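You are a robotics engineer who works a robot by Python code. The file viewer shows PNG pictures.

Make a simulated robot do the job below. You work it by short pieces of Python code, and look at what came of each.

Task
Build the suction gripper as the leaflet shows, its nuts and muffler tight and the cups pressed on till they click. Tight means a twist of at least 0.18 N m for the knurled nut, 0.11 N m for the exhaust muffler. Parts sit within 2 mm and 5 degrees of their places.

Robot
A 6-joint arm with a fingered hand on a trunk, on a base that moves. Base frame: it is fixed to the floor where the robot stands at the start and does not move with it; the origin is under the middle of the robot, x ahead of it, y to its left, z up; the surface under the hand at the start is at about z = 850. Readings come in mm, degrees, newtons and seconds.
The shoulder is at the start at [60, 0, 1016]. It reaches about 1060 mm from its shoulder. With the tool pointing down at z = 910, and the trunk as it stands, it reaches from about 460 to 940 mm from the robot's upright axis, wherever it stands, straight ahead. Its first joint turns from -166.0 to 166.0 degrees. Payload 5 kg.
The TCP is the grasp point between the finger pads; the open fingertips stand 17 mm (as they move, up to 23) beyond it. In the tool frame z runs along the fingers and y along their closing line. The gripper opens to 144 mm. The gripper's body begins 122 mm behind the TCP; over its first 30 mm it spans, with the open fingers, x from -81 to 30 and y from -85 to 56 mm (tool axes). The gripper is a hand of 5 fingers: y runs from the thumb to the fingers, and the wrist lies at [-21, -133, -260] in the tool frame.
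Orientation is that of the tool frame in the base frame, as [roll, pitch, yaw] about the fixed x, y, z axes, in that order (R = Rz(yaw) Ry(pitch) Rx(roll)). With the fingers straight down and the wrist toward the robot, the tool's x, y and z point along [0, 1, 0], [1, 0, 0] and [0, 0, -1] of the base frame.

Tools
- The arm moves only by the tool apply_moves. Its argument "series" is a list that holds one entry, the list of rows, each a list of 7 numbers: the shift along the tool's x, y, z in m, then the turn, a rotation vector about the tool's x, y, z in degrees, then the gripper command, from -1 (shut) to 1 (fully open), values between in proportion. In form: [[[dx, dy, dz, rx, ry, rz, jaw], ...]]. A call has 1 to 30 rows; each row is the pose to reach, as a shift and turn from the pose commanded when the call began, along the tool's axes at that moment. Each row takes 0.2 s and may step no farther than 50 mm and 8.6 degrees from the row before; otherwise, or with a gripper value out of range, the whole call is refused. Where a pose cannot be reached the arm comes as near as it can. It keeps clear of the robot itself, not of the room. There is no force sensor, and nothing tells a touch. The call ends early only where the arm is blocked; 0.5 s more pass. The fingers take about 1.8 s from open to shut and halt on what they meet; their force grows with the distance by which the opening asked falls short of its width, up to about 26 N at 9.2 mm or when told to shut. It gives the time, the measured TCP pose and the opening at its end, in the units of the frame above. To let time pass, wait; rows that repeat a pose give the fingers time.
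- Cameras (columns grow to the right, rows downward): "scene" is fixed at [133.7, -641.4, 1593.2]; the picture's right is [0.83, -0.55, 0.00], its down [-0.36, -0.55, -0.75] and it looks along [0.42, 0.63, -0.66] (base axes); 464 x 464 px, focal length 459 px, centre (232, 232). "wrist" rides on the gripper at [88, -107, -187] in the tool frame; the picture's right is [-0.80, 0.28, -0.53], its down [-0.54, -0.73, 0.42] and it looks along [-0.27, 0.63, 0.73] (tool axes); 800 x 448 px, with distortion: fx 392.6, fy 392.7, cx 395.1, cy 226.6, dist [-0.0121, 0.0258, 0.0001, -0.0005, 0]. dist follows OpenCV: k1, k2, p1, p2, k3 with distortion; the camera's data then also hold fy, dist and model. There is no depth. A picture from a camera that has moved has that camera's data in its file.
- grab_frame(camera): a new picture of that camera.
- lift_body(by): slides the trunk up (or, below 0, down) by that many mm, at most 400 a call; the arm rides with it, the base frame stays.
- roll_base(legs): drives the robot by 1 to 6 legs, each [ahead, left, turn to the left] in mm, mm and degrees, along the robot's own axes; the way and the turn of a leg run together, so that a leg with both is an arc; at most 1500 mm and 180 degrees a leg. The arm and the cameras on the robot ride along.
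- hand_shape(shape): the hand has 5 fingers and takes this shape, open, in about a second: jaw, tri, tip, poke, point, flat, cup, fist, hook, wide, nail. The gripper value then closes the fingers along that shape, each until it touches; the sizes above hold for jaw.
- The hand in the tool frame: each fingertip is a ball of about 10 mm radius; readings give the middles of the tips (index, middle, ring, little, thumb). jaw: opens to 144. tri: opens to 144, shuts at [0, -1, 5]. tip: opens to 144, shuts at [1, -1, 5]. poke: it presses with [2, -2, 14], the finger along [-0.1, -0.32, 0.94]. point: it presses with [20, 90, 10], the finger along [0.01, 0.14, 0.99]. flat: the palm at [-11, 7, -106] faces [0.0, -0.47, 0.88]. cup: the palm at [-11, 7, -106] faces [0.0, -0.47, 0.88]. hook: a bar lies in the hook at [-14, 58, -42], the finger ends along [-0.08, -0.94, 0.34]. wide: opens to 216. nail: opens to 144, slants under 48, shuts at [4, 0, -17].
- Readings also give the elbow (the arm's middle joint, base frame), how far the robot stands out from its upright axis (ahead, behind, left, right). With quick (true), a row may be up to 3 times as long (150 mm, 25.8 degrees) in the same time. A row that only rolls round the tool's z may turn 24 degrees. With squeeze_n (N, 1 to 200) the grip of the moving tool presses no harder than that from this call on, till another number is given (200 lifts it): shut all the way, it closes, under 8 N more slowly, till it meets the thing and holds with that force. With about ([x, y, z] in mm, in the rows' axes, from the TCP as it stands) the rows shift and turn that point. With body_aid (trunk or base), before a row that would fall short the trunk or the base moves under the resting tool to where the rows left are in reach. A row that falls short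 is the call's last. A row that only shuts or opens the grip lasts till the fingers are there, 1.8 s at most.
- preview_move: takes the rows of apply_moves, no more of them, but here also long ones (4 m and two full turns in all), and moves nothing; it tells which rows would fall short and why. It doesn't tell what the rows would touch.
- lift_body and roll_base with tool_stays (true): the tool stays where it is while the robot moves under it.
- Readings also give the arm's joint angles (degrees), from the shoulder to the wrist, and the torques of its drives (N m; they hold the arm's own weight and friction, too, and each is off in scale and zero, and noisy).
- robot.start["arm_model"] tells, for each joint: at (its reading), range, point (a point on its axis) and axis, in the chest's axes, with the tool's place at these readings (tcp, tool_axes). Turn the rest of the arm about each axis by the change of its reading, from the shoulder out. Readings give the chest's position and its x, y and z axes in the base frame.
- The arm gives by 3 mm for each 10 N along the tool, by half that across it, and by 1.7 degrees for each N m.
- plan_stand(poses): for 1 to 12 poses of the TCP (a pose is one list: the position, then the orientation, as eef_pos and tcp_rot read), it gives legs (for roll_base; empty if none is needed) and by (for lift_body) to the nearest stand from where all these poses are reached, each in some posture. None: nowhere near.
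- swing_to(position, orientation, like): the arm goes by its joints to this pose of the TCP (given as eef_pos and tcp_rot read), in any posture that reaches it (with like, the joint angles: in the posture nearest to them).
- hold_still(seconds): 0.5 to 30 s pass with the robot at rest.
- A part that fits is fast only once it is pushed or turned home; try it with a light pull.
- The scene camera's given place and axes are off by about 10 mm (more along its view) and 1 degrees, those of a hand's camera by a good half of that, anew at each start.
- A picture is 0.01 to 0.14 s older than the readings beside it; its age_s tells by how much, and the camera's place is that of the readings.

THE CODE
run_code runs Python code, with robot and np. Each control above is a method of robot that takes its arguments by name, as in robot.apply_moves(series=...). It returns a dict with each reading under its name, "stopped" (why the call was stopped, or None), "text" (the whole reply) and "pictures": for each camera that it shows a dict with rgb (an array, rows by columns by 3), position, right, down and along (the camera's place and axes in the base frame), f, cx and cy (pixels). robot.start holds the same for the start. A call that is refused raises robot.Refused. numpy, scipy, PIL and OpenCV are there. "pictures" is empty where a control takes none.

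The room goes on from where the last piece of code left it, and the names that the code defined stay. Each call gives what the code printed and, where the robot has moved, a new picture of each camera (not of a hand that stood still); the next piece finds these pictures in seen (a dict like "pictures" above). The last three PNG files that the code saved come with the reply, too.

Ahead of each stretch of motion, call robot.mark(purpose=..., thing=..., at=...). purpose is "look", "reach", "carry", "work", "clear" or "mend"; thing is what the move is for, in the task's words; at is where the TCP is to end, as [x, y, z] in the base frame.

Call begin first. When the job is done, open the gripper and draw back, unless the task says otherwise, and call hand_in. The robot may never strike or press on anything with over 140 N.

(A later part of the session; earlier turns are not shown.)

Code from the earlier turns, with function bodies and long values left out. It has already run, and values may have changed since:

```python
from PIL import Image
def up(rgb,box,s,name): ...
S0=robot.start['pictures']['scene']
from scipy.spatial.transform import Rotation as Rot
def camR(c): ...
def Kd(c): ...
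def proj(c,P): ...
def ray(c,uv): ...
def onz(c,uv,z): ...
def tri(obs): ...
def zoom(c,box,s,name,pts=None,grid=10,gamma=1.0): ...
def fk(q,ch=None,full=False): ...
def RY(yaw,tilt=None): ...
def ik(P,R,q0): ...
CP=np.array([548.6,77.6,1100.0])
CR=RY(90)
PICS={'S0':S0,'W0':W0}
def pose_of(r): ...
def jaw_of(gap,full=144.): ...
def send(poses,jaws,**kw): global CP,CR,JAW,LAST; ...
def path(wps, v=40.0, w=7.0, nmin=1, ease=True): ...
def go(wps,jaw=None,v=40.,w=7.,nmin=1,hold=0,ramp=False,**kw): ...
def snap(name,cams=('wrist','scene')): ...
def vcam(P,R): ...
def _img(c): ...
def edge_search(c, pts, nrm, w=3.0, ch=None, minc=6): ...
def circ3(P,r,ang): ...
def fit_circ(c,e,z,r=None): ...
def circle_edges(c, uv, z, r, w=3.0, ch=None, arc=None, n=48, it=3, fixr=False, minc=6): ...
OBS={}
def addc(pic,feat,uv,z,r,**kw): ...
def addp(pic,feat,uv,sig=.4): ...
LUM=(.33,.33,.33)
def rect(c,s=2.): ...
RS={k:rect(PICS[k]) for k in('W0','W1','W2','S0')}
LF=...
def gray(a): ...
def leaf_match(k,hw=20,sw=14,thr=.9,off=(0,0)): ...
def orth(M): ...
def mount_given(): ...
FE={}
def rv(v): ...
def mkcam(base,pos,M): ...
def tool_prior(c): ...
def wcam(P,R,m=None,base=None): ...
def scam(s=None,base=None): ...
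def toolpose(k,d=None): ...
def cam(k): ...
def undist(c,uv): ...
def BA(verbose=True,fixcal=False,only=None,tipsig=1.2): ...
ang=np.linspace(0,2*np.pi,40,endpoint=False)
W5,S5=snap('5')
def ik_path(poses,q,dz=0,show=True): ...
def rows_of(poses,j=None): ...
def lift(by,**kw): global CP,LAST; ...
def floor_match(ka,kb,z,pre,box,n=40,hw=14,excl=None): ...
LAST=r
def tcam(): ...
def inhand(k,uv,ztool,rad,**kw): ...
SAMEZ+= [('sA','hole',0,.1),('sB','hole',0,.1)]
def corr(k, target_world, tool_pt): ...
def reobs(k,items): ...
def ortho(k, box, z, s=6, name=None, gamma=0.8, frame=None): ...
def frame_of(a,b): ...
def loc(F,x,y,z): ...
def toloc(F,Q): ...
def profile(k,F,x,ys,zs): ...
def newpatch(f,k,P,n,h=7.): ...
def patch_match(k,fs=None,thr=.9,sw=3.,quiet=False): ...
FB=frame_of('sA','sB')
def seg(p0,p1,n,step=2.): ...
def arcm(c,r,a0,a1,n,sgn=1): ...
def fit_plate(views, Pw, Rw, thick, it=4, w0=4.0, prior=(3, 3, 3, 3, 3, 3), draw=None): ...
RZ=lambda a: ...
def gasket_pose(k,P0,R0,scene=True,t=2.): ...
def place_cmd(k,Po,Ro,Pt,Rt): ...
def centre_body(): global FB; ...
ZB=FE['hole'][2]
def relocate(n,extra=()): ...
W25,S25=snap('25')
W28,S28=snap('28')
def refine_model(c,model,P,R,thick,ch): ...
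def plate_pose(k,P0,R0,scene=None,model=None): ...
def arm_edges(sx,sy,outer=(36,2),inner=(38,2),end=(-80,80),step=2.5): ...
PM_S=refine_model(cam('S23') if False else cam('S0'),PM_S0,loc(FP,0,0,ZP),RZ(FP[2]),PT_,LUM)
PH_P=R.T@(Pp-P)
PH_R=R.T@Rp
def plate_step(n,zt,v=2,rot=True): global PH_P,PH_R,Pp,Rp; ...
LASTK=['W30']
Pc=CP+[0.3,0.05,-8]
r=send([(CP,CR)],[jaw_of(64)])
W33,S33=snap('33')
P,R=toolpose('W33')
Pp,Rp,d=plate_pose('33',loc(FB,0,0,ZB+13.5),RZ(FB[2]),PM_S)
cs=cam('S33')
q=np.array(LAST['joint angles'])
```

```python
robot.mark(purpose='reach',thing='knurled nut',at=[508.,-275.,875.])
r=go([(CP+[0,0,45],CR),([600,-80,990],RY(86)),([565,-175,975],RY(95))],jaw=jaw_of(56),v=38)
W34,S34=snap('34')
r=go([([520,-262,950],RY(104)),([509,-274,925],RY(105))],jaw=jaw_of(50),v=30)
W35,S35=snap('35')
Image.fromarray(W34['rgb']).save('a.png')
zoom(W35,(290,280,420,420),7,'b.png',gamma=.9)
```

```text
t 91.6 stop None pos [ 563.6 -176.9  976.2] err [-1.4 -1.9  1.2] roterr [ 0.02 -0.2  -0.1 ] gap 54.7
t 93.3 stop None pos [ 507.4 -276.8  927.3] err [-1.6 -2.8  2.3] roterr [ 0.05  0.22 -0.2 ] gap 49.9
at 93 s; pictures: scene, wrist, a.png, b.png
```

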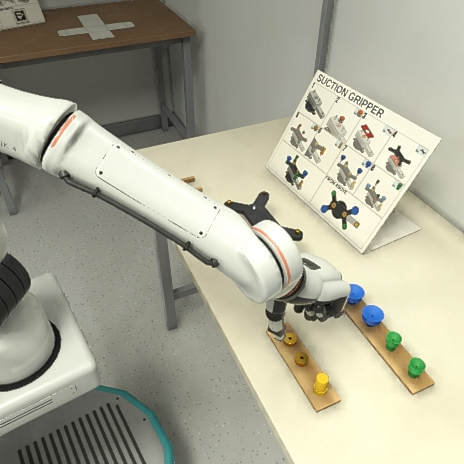

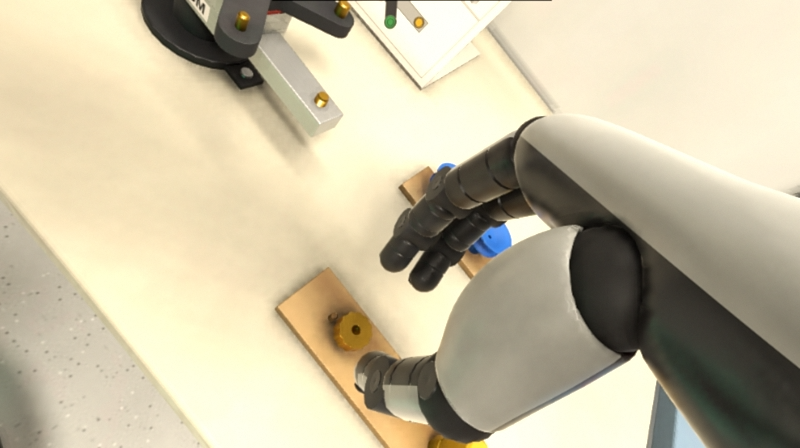

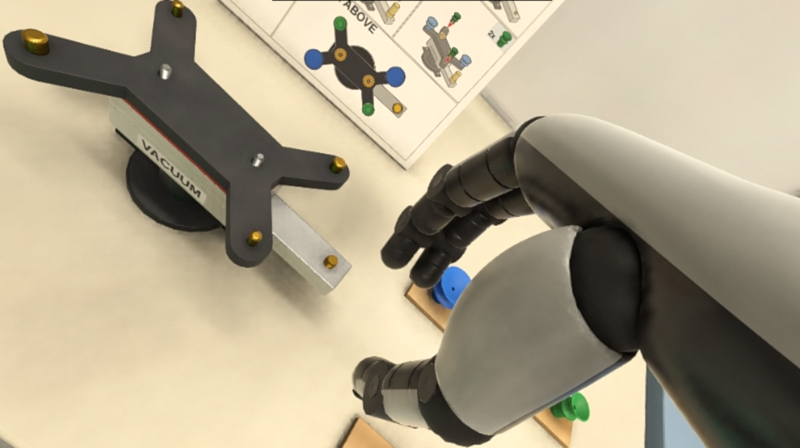

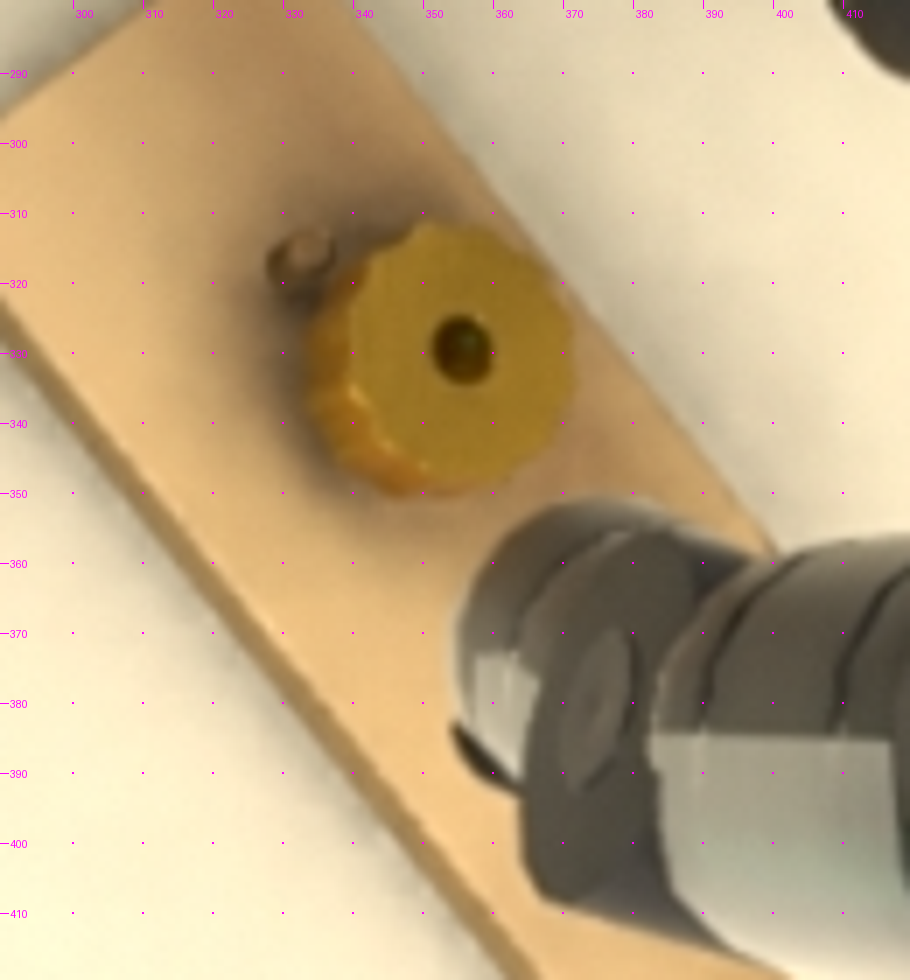

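```python
RS['W33']=rect(PICS['W33'])
LF.update({'L_tb2':('W33',(705,510)),'L_tg2':('W33',(700,603)),'L_te':('W33',(748,558)),'L_tn':('W33',(582,557)),'L_tn2':('W33',(660,557))})
Image.fromarray(np.hstack([RS['W33'][0],rect(W34)[0]])).save('c.png')
zoom(W34,(0,0,360,300),4,'a.png',grid=20,gamma=.7)
zoom(W35,(200,0,360,140),8,'b.png',gamma=.8)
```

```text
at 93 s; pictures: c.png, a.png, b.png
```

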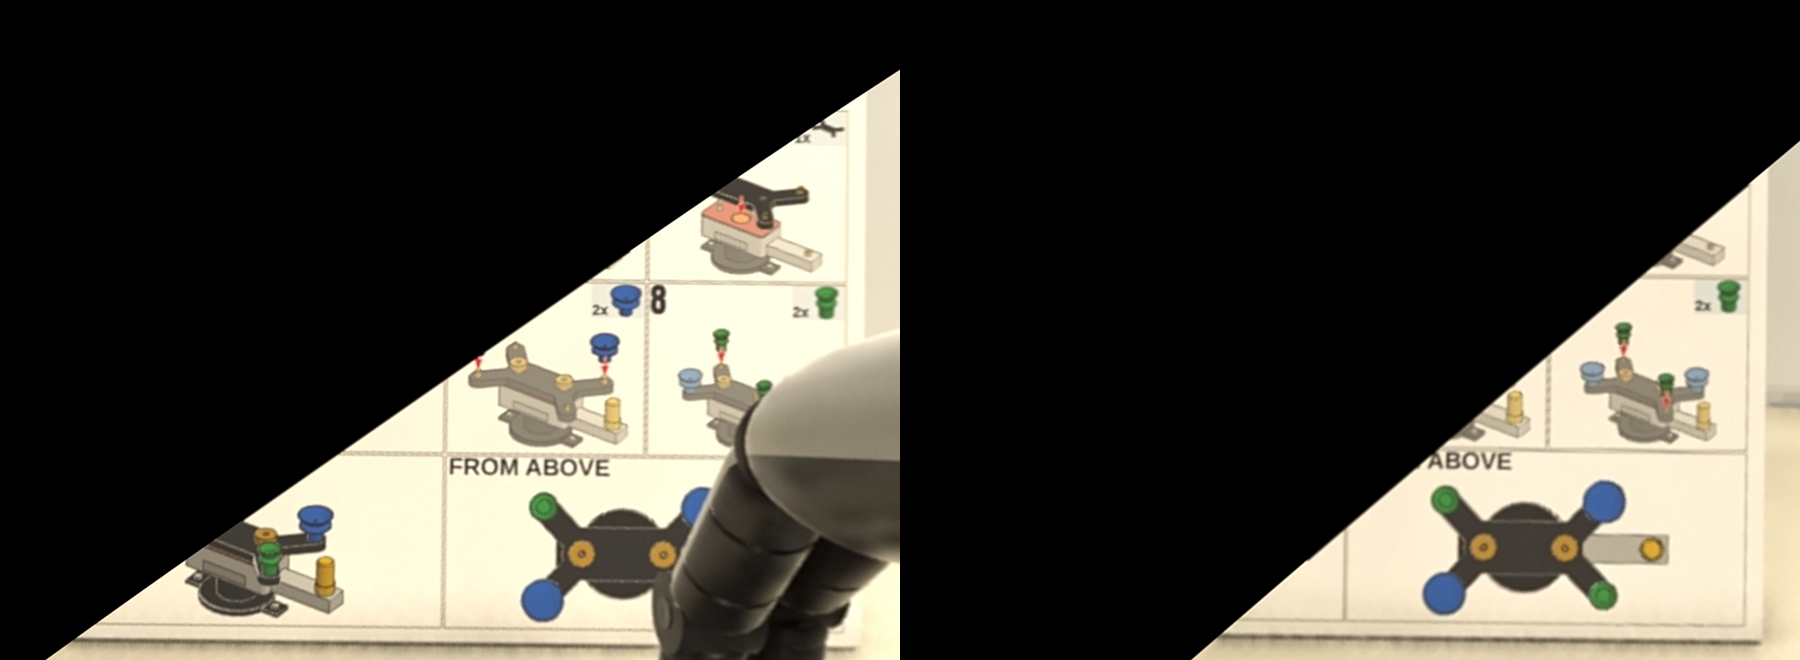

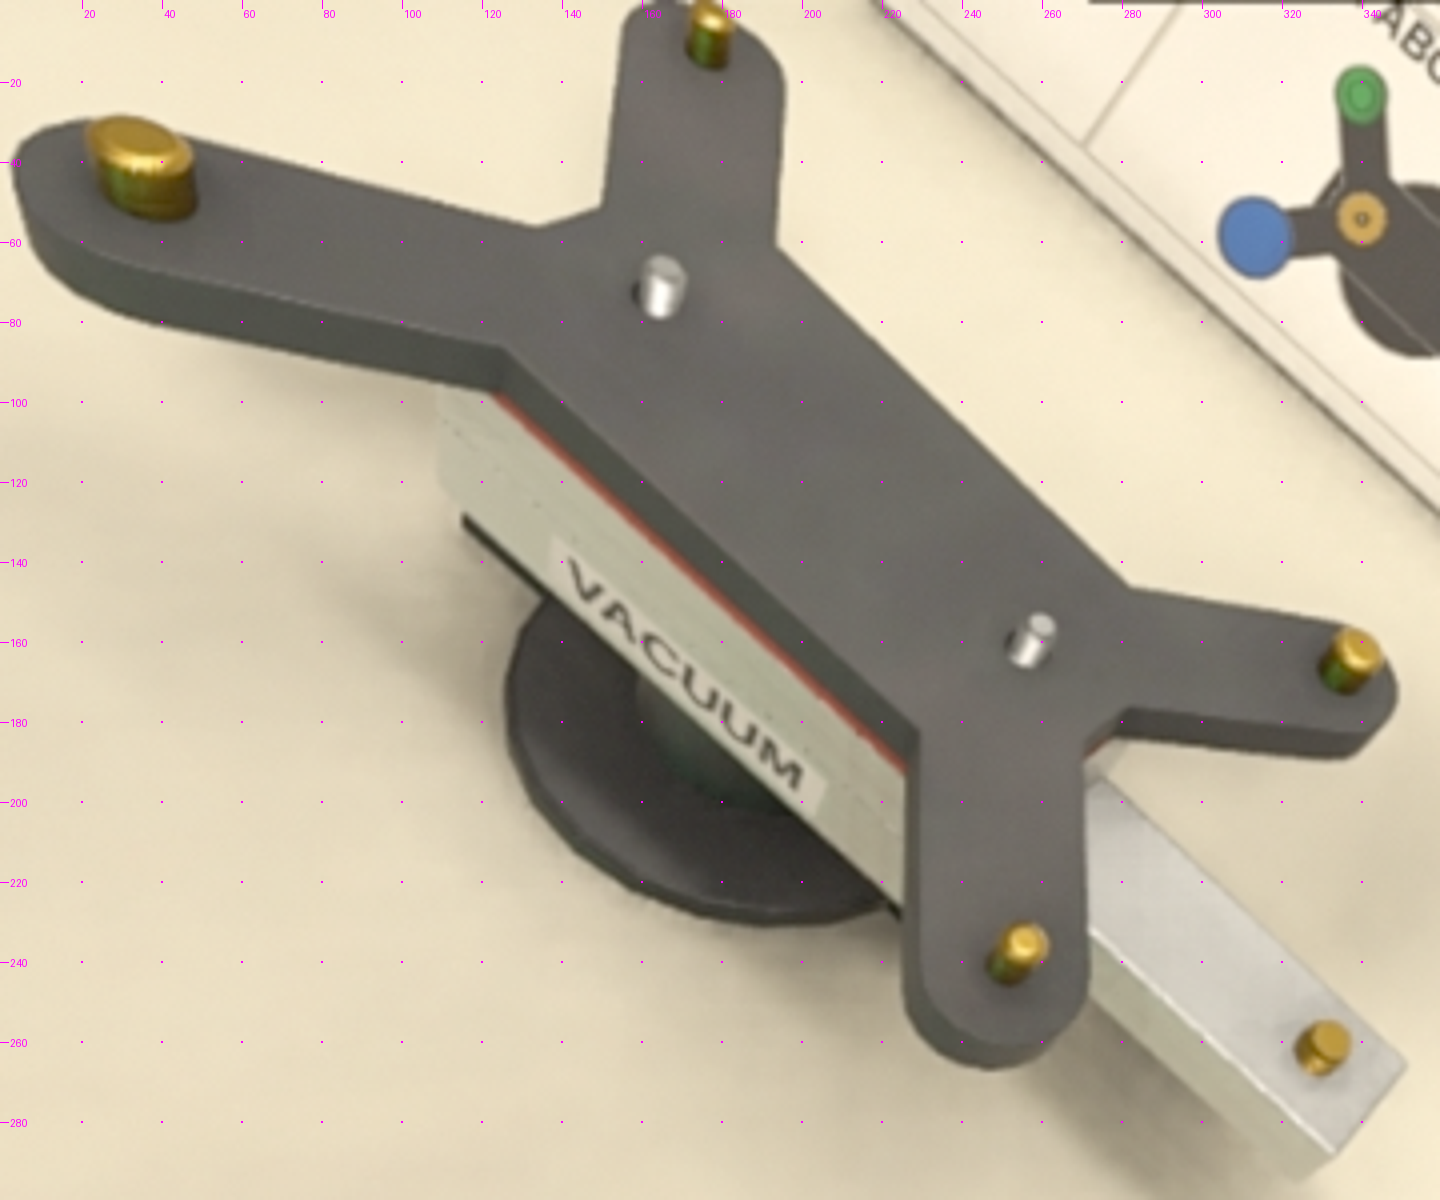

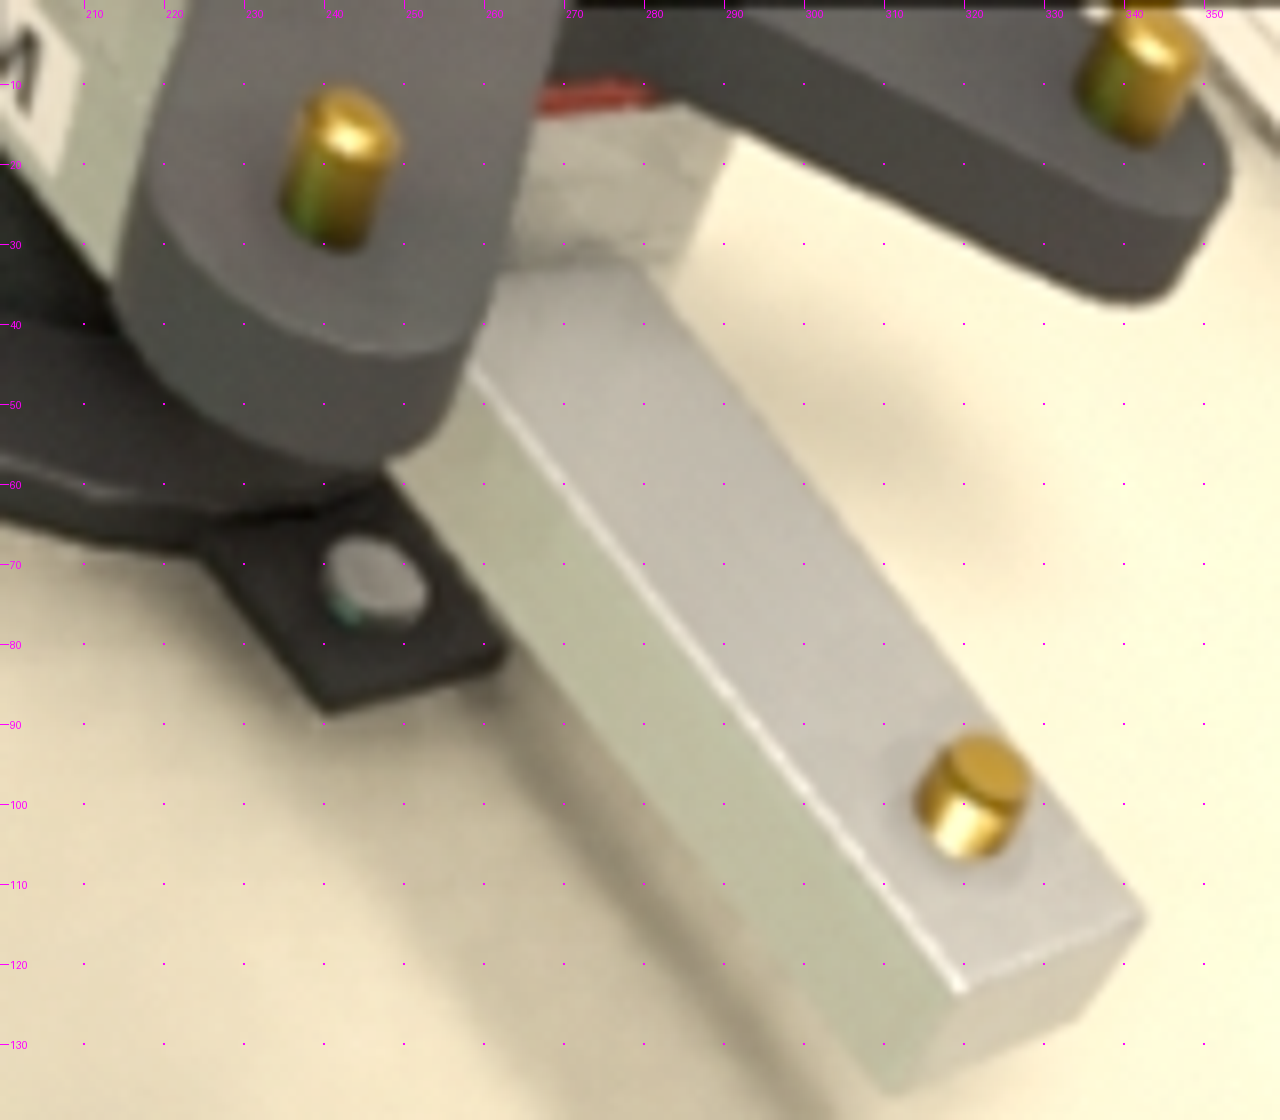

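```python
LF.pop('L_tg2');LF.pop('L_te');LF.pop('L_tb2');LF.pop('L_tn2')
RS['W34']=rect(W34); LF.update({'L_tb3':('W34',(704,501)),'L_tg3':('W34',(703,595)),'L_te3':('W34',(750,549)),'L_tn3':('W34',(665,548))})
for k in('W33','W34','W35','W12','W13','W21','W22','W23','W30','W29'): leaf_match(k,sw=20)
leaf_match('S0',sw=36,thr=.85,off=(15,-10))
patch_match('W34',thr=.8)
for k,f,uv in[('W34','sAt',(165.2,66.3)),('W34','sBt',(259.8,156.0)),('W33','sAt',(344.3,276.8)),('W23','sAt',(352.7,269.5)),('W22','sAt',(343.3,278.3)),('W12','sAt',(316.5,290)),('W5','sBt',(401.7,383.2)),
  ('W34','ext',(332.1,259.8)),('W35','ext',(323.4,95.6))]: addp(k,f,uv,.3)
addp('S0','ext',(288.2,261.3),.6)
for k,f,uv in[('W34','NsB',(256,234.8)),('W35','NsB',(243.3,14.3)),('S33','NsB',(259,241.8)),('W34','NbB',(339.3,161.5)),('S33','NbB',(297,230.3)),('W34','NbA',(33,33.8)),('S33','NbA',(228.8,200.5))]: addp(k,f,uv,.5)
addc('W35','n1',(355.7,329.5),868,3.3,ch=LUM,w=2)
addc('S0','n1',(289.5,337.8),868,3.3,ch=LUM,w=1.5); addp('S0','n1',(289.55,337.75),.3); addp('S35','n1',(289.55,337.75),.3)
SAMEZ+=[('sAt','sBt',0,.1)]
BA(); centre_body(); print(FB)
for f in('sAt','sBt','ext','NsB','NbB','NbA'): print(f,toloc(FB,FE[f][:3]),FE[f][2]-FE['hole'][2])
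c=cam('W35'); N=FE['n1'][:3]
zoom(c,(320,300,385,360),15,'b.png',gamma=.9,pts=np.vstack([proj(c,circ3(N-[0,0,h],13,ang)) for h in(0,12)]))
c=cam('S35'); zoom(c,(278,327,302,351),40,'a.png',gamma=1.1,pts=np.vstack([proj(c,circ3(N-[0,0,h],13,ang)) for h in(0,12)]))
c=cam('W35'); zoom(c,(260,250,420,448),5,'c.png',gamma=1.1,grid=20)
```

```text
W33 leaflet matches 9
W34 leaflet matches 4
W35 leaflet matches 2
W12 leaflet matches 7
W13 leaflet matches 11
W21 leaflet matches 12
W22 leaflet matches 12
W23 leaflet matches 11
W30 leaflet matches 11
W29 leaflet matches 10
S0 leaflet matches 34
W34 patches ['L_vac0', 'L_vac1', 'L_vac2']
W35 n1 [ 512.96 -279.    868.  ] 3.34 n 47 sd 0.05 uv [355.6  329.59]
S0 n1 [ 515.94 -263.68  868.  ] 2.83 n 48 sd 0.07 uv [289.6  337.89]
mount [ 3.25 -0.83  0.52  0.15 -0.48 -0.15] sd [0.55 0.7  0.85 0.08 0.05 0.05]
scene [ -1.09 -15.18  -0.95  -0.18  -0.3    1.17] sd [1.85 1.89 2.5  0.1  0.12 0.08] chi2 163.1
W0 [-0.24 -0.25  0.64 -0.01 -0.03 -0.  ]
W1 [ 0.05 -0.24 -0.08  0.01 -0.    0.02]
W12 [-0.63 -0.57 -0.07  0.05  0.04  0.01]
W13 [ 0.09  0.86 -0.38  0.    0.05  0.02]
W14 [ 0.63  0.54  0.29 -0.01 -0.01  0.08]
W15 [ 0.33 -0.09  0.42 -0.04 -0.01  0.09]
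W16 [ 0.05 -0.4   0.06 -0.02 -0.    0.  ]
W17 [ 0.5  -0.76 -0.03  0.01  0.06  0.03]
W2 [-0.01  0.45 -0.35 -0.02  0.06  0.02]
W20 [ 0.2   0.13 -0.54  0.02  0.06  0.03]
W21 [ 0.03  0.14 -0.11 -0.05 -0.02 -0.04]
W22 [-0.52  0.03 -0.28  0.04 -0.04 -0.06]
W23 [ 0.59  0.62 -0.01 -0.   -0.   -0.02]
W24 [ 0.12  0.1  -0.02  0.   -0.03 -0.04]
W25 [ 0.03  0.43 -0.19  0.02 -0.   -0.06]
W29 [ 0.28 -0.23  0.59 -0.   -0.05  0.  ]
W3 [ 0.11 -0.    0.46  0.01 -0.03  0.04]
W30 [-0.74  0.03 -0.13  0.07  0.03 -0.  ]
W31 [ 0.49 -0.12  0.4   0.03 -0.02  0.03]
W32 [-0.14 -0.34  0.23 -0.02 -0.04 -0.05]
W33 [-0.02  0.36  0.34 -0.06 -0.04 -0.06]
W34 [-0.63 -0.09 -0.06 -0.01  0.03  0.03]
W35 [-0.18  0.15 -0.3  -0.01  0.03  0.01]
W4 [-0.56 -0.24 -0.25 -0.01  0.03 -0.06]
W5 [ 0.02 -0.35 -0.42 -0.04 -0.01 -0.  ]
W7 [ 0.24  0.15  0.23 -0.01 -0.01  0.02]
W8 [-0.24 -0.15 -0.33  0.01  0.01 -0.01]
NbA [588.86  68.87 943.51   0.  ] sd [3.35 3.96 5.09]
NbB [658.46 -99.06 943.94   0.  ] sd [1.61 0.64 1.77]
NsB [566.86 -87.08 944.79   0.  ] sd [0.86 0.64 1.17]
ext [ 606.12 -139.98  910.81    0.  ] sd [0.85 0.55 1.13]
filt [575.01 432.29 866.47  13.79] sd [0.58 0.61 0.83]
filt2 [285.87 358.89  16.63  13.73] sd [0.59 1.07 1.39]
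gA [589.38 322.   866.58   3.38] sd [0.58 0.56 0.82]
gB [578.42 242.66 866.64   3.41] sd [0.58 0.55 0.83]
gC [583.76 282.35 866.51  15.19] sd [0.59 0.56 0.84]
hole [623.59 -16.02 919.61  14.46] sd [0.61 0.52 0.88]
n1 [ 508.1  -275.9   873.33    3.27] sd [0.98 0.63 1.4 ]
nbA [651.88 340.29 869.62   0.  ] sd [0.95 0.74 1.51]
nbB [756.67 192.02 869.6    0.  ] sd [1.36 0.88 1.52]
nsA [742.83 347.41 870.14   0.  ] sd [0.77 0.65 1.03]
nsB [664.36 184.41 870.12   0.  ] sd [0.82 0.7  1.05]
pA [700.32 305.86 861.77   3.43] sd [0.58 0.54 0.85]
pB [706.91 226.   861.77   3.49] sd [0.57 0.52 0.85]
sA [629.27  23.4  919.62   2.93] sd [0.61 0.52 0.88]
sAt [628.92  23.66 941.98   0.  ] sd [0.61 0.51 0.88]
sB [618.23 -56.02 919.63   2.93] sd [0.65 0.57 0.88]
sBt [618.11 -55.87 941.97   0.  ] sd [0.65 0.54 0.88]
big [(('W30', 'L_g3'), 3.2)]
[np.float64(623.6970960894379), np.float64(-16.209977344923026), np.float64(-7.907947539238307)]
sAt [[-0.31 40.21]] 22.363037152989136
sBt [[ -0.08 -40.05]] 22.356329576194412
ext [[  -0.38 -125.01]] -8.80629677825766
NsB [[-46.55 -78.02]] 25.17230496644561
NbB [[ 45.83 -77.28]] 24.32081390166661
NbA [[-46.21  79.48]] 23.89822621261567
at 93 s; pictures: b.png, a.png, c.png
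```

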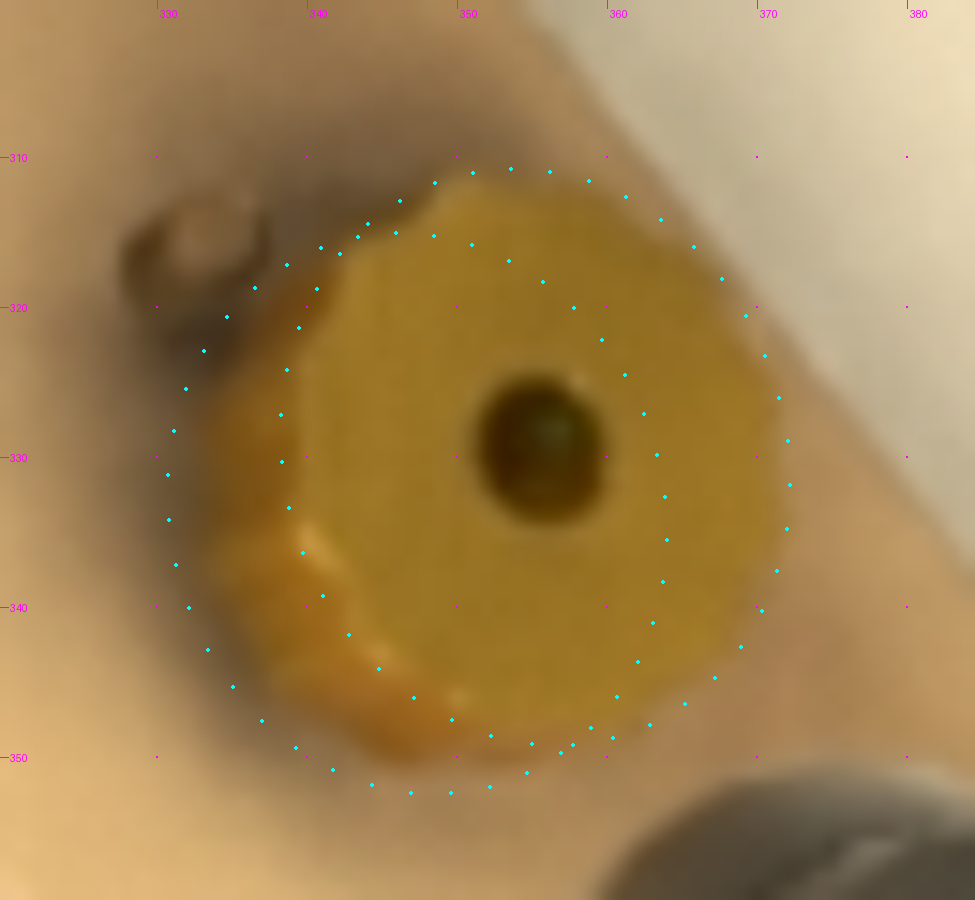

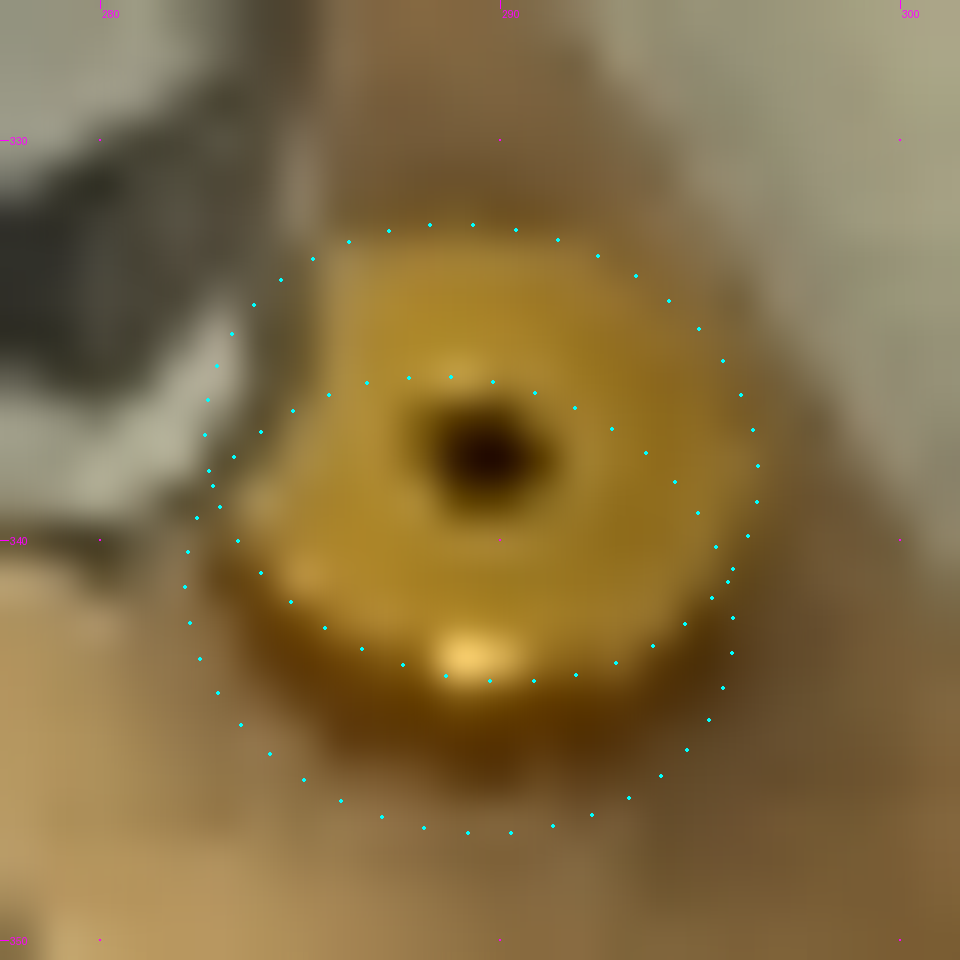

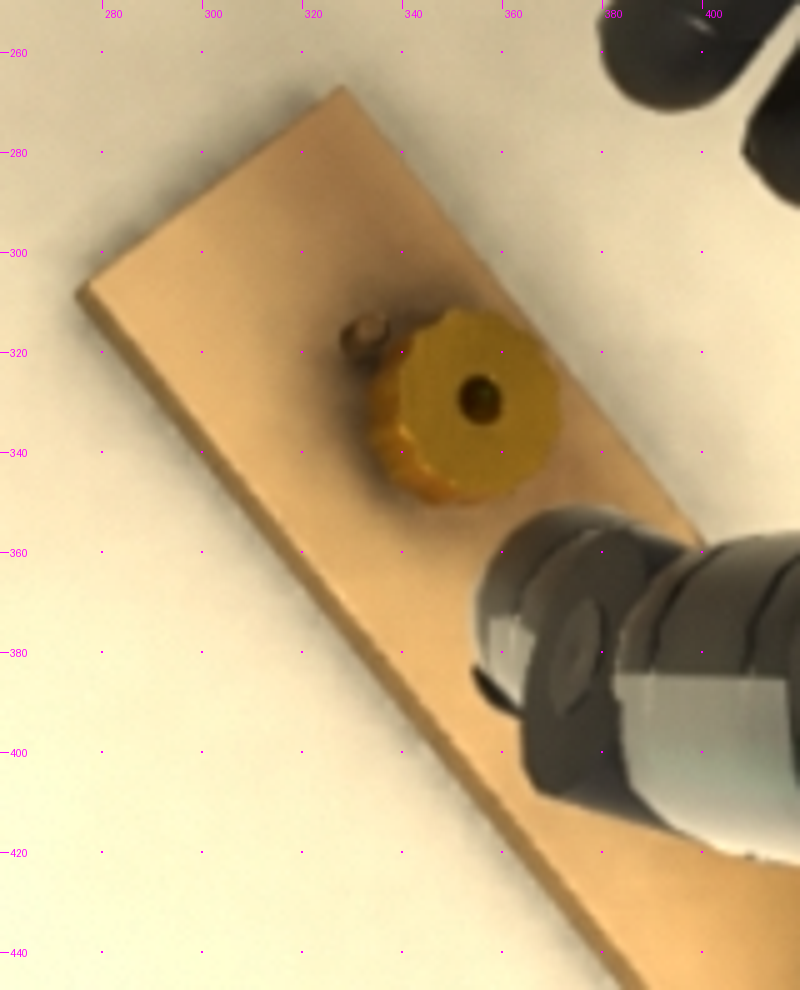

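```python
OBS.pop(('W30','L_g3'),None)
c=cam('W35'); cs=cam('S0')
print(tri([(c,(277.7,306)),(cs,(265.9,329.5))]),tri([(c,(328,266.5)),(cs,(287.7,321))]))
print('bottom corner',onz(c,(274.3,308.5),850))
for z in(854,856,858): print(z,'peg base',onz(c,(330.8,317.5),z)[0]-N,'top',onz(c,(333.8,315),z+5)[0]-N)
zoom(S0,(275,325,315,375),24,'a.png',gamma=.8,grid=0)
RR=rect(W25)[0]; Image.fromarray(RS['W33'][0][440:640,130:380]).resize((1000,800),Image.BICUBIC).save('b.png')
Image.fromarray(rect(W5)[0][280:640,30:450]).resize((1260,1080),Image.BICUBIC).save('c.png')
```

```text
(array([ 489.04, -227.37,  857.49]), [array([ 0.1, -0.1]), array([-0.,  0.])]) (array([ 537.93, -233.63,  857.44]), [array([ 0.1, -0.2]), array([-0.1,  0.1])])
bottom corner [[ 489.21 -227.2   850.  ]]
854 peg base [  3.36  15.32 -19.33] top [  3.82  15.63 -14.33]
856 peg base [  2.35  15.65 -17.33] top [  2.79  15.97 -12.33]
858 peg base [  1.34  15.99 -15.33] top [  1.76  16.31 -10.33]
at 93 s; pictures: a.png, b.png, c.png
```

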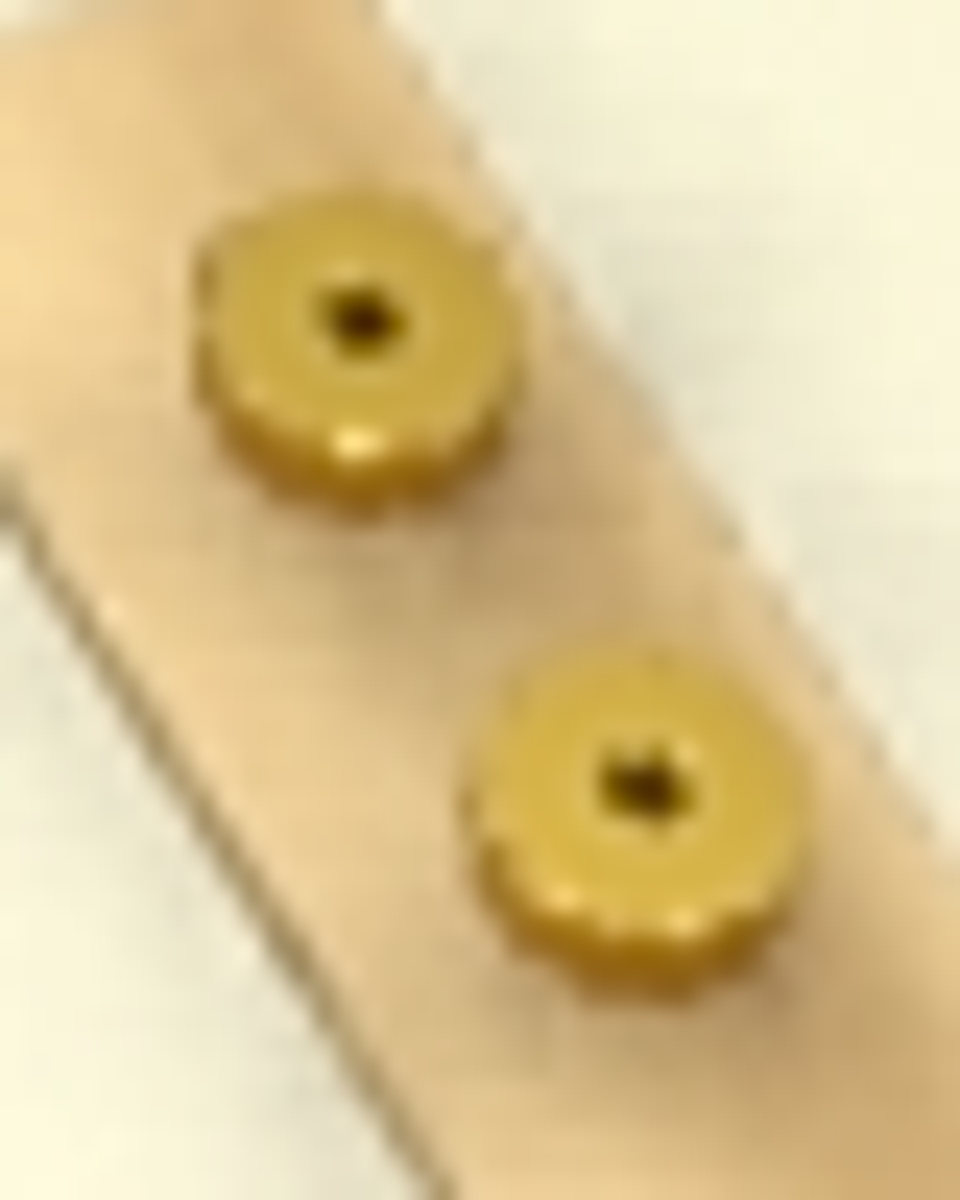

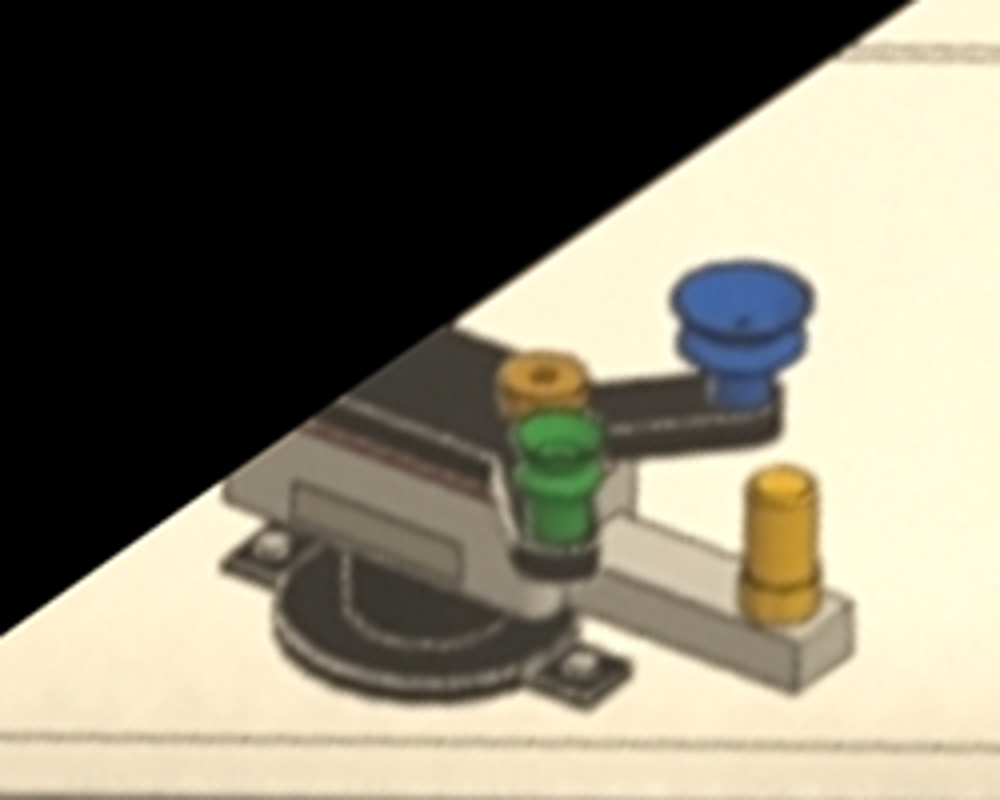

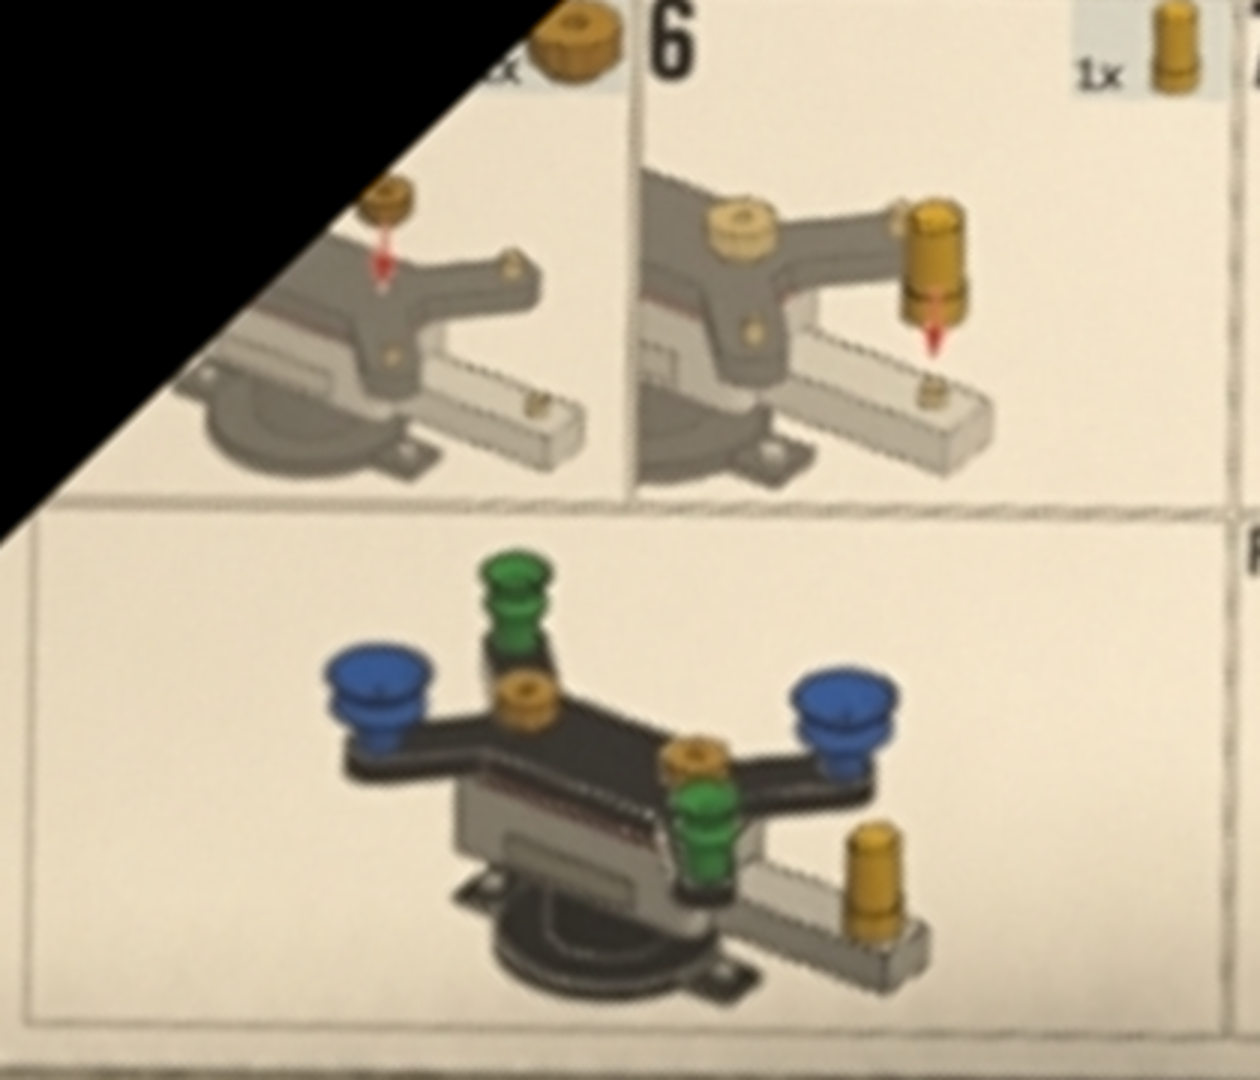

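```python
addp('W35','bc1',(277.7,306),.4);addp('S0','bc1',(265.9,329.5),.4);addp('W35','bc2',(328,266.5),.4);addp('S0','bc2',(287.7,321),.4); SAMEZ+=[('bc1','bc2',0,.1)]
def aim(k,target,tool_pt,Rn):
    # command that puts tool_pt at target with the new orientation Rn, using picture k's command offset
    P,R=toolpose(k); cp,cr=PICS[k]['cmd']; return np.array(target)-Rn@np.array(tool_pt,float)+(cp-P)
R88=RY(88)
Pt=aim('W35',FE['n1'][:3],[0,2.3,22],R88)
r=go([(Pt,R88)],v=15,w=6,jaw=jaw_of(31)); print(r['fingertips'])
W36,S36=snap('36')
NH=dict(ch=LUM,w=3)
reobs('W36',[('n1',NH)]); c=cam('W36'); print(proj(c,[FE['ext'][:3],FE['NsB'][:3]]),proj(c,[[489,-227.4,857.5],[538,-233.6,857.5]]))
zoom(W36,(260,230,450,400),6,'b.png',gamma=1); zoom(W36,(130,0,330,130),7,'a.png',gamma=.8)
```

```text
t 94.6 stop None pos [ 505.9 -274.4  896.6] err [-1.38 -1.69  2.95] roterr [ 0.   0.  -0.2] gap 31.4
[[12.3, 24.3, 4.4], [-11.7, 25.3, 5.5], [-35.9, -9.9, -79.2], [-51.9, -11.3, -88.5], [0.7, -25.7, 4.1]]
W36 n1 [-0.54  0.27] 3.34 0.05 48
[[276.66  59.08]
 [154.51 -32.66]] [[292.06 315.36]
 [330.44 255.21]]
at 95 s; pictures: scene, wrist, b.png, a.png
```

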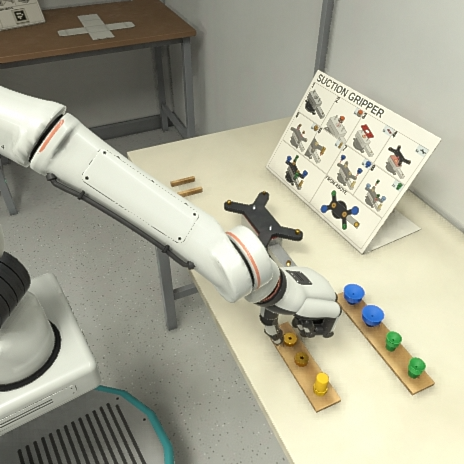

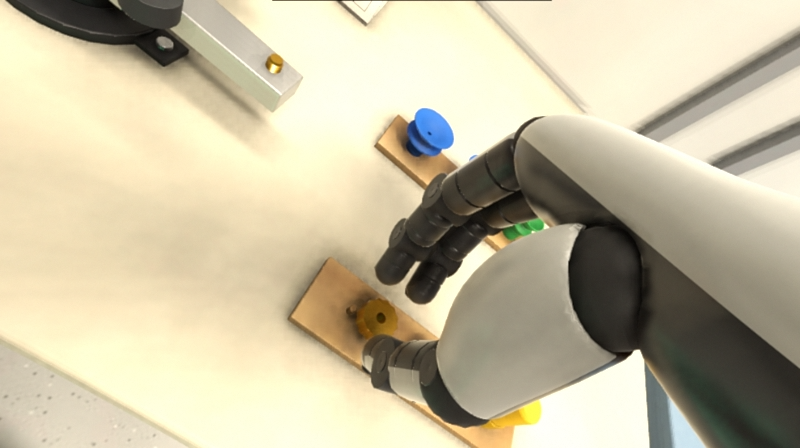

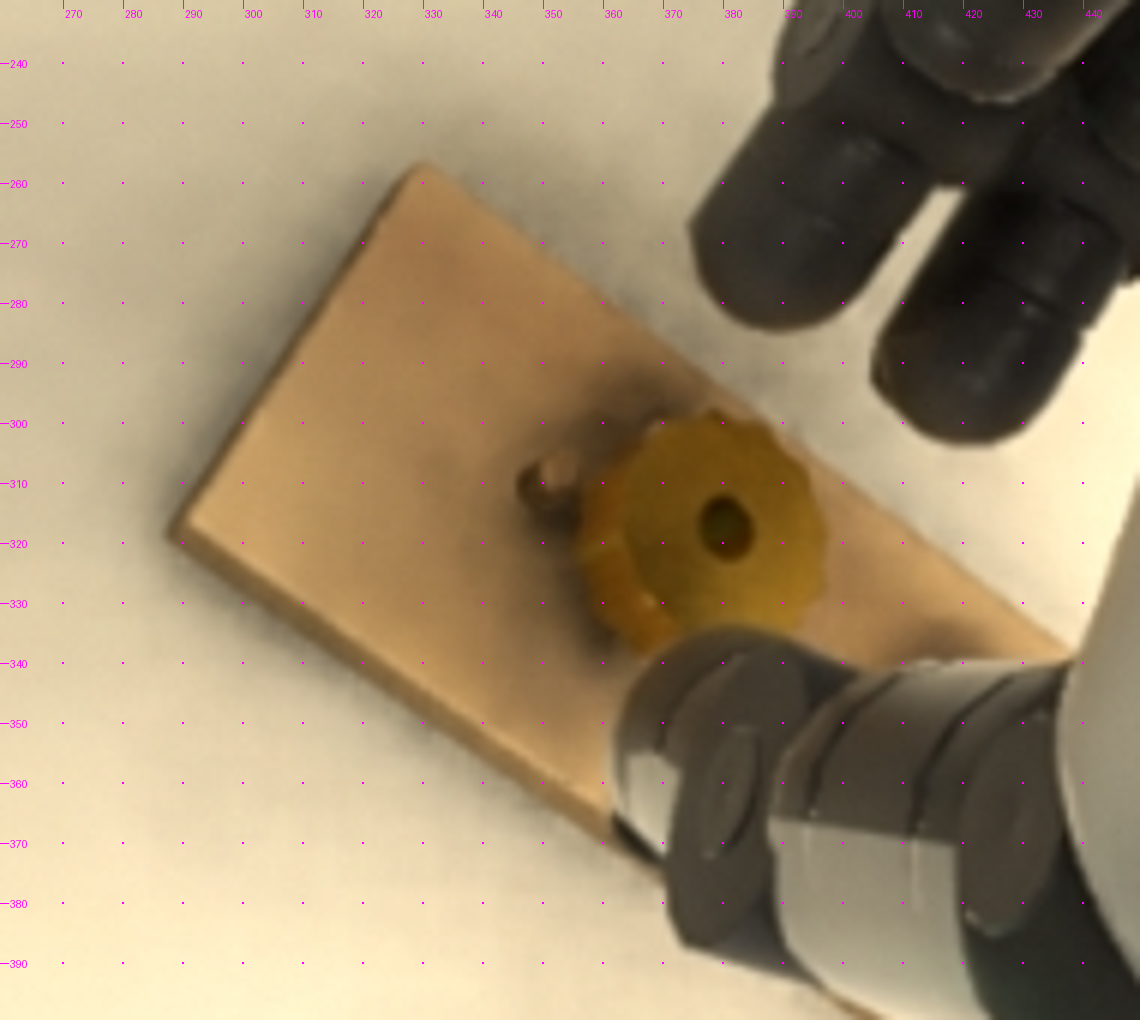

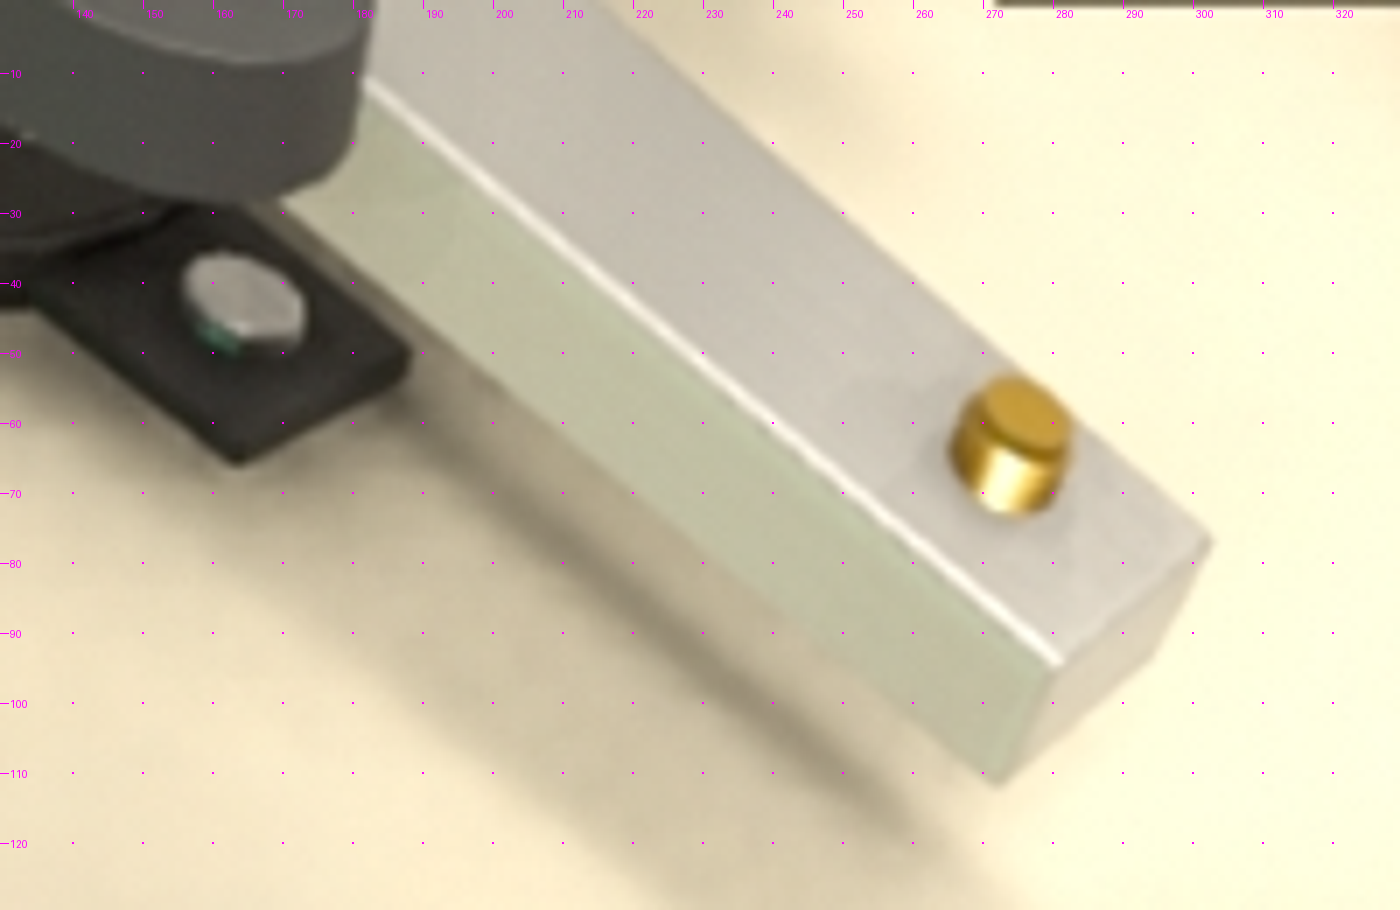

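```python
import time
addp('W36','ext',(276.4,58.7),.3); addp('W36','bc1',(290.5,316.3),.5); addp('W36','bc2',(330,256),.6)
t0=time.time(); BA(False); print(time.time()-t0,FE['n1'],FE['bc1'])
P,R=toolpose('W36'); print(R.T@(FE['n1'][:3]-P))
Pt=aim('W36',np.r_[FE['n1'][:2],FE['bc1'][2]],[0,1.6,16.9],R88); print(Pt,CP)
r=go([(Pt+[0,0,8],R88),(Pt,R88)],v=7); print(r['fingertips'],r['joint torques'])
r=send([(CP,CR)]*6,[-1]*6,squeeze_n=8); print(r['fingertips'],r['joint torques'])
W37,=snap('37',('wrist',))
robot.mark(purpose='carry',thing='knurled nut',at=[float(FE['sA'][0]),float(FE['sA'][1]),958.])
r=go([(CP+[0,0,14],CR)],v=5,nmin=3); print(r['fingertips'],r['joint torques'])
W38,S38=snap('38')
zoom(W37,(340,260,450,380),8,'a.png',gamma=.8); zoom(W38,(340,260,450,380),8,'b.png',gamma=.8)
```

```text
mount [ 3.3  -0.78  0.52  0.15 -0.48 -0.14] sd [0.54 0.69 0.84 0.08 0.05 0.05]
scene [ -1.58 -14.79  -0.68  -0.19  -0.3    1.14] sd [1.76 1.78 2.46 0.1  0.12 0.07] chi2 154.1
big []
1.2707409858703613 [ 507.95 -275.74  873.25    3.31] [ 488.71 -227.07  857.32    0.  ]
[-0.23  2.47 22.74]
[ 508.12 -273.01  871.88] [ 507.28 -272.71  893.65]
t 95.9 stop None pos [ 507.  -274.2  873.9] err [-1.12 -1.19  2.02] roterr [-0.21 -0.19 -0.2 ] gap 31.9
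[[12.3, 24.3, 4.4], [-11.7, 25.3, 5.5], [-34.6, -10.1, -78.3], [-51.9, -11.3, -88.5], [0.3, -26.2, 4.9]] [0.52, -19.56, 0.24, -11.34, 0.83, -0.01, 0.02]
t 97.8 stop None pos [ 506.1 -276.1  875.8] err [-2.02 -3.09  3.92] roterr [-0.2   0.01 -0.3 ] gap 16.2
[[12.7, 16.5, 5.8], [-11.4, 19.4, 4.9], [-34.4, -9.3, -90.2], [-51.7, -9.7, -97.8], [0.9, -20.4, 4.6]] [-0.09, -18.33, -0.66, -12.31, 0.83, -0.04, 0.04]
t 99.7 stop None pos [ 507.3 -273.7  887.8] err [-0.82 -0.69  1.92] roterr [-0.2   0.11 -0.1 ] gap 16.2
[[13.0, 18.1, 6.3], [-11.4, 19.4, 4.9], [-35.8, -5.2, -92.6], [-52.1, -7.7, -101.3], [-1.0, -20.4, 4.0]] [0.02, -20.77, -0.93, -13.69, 1.26, -0.11, 0.12]
at 100 s; pictures: scene, wrist, a.png, b.png
```

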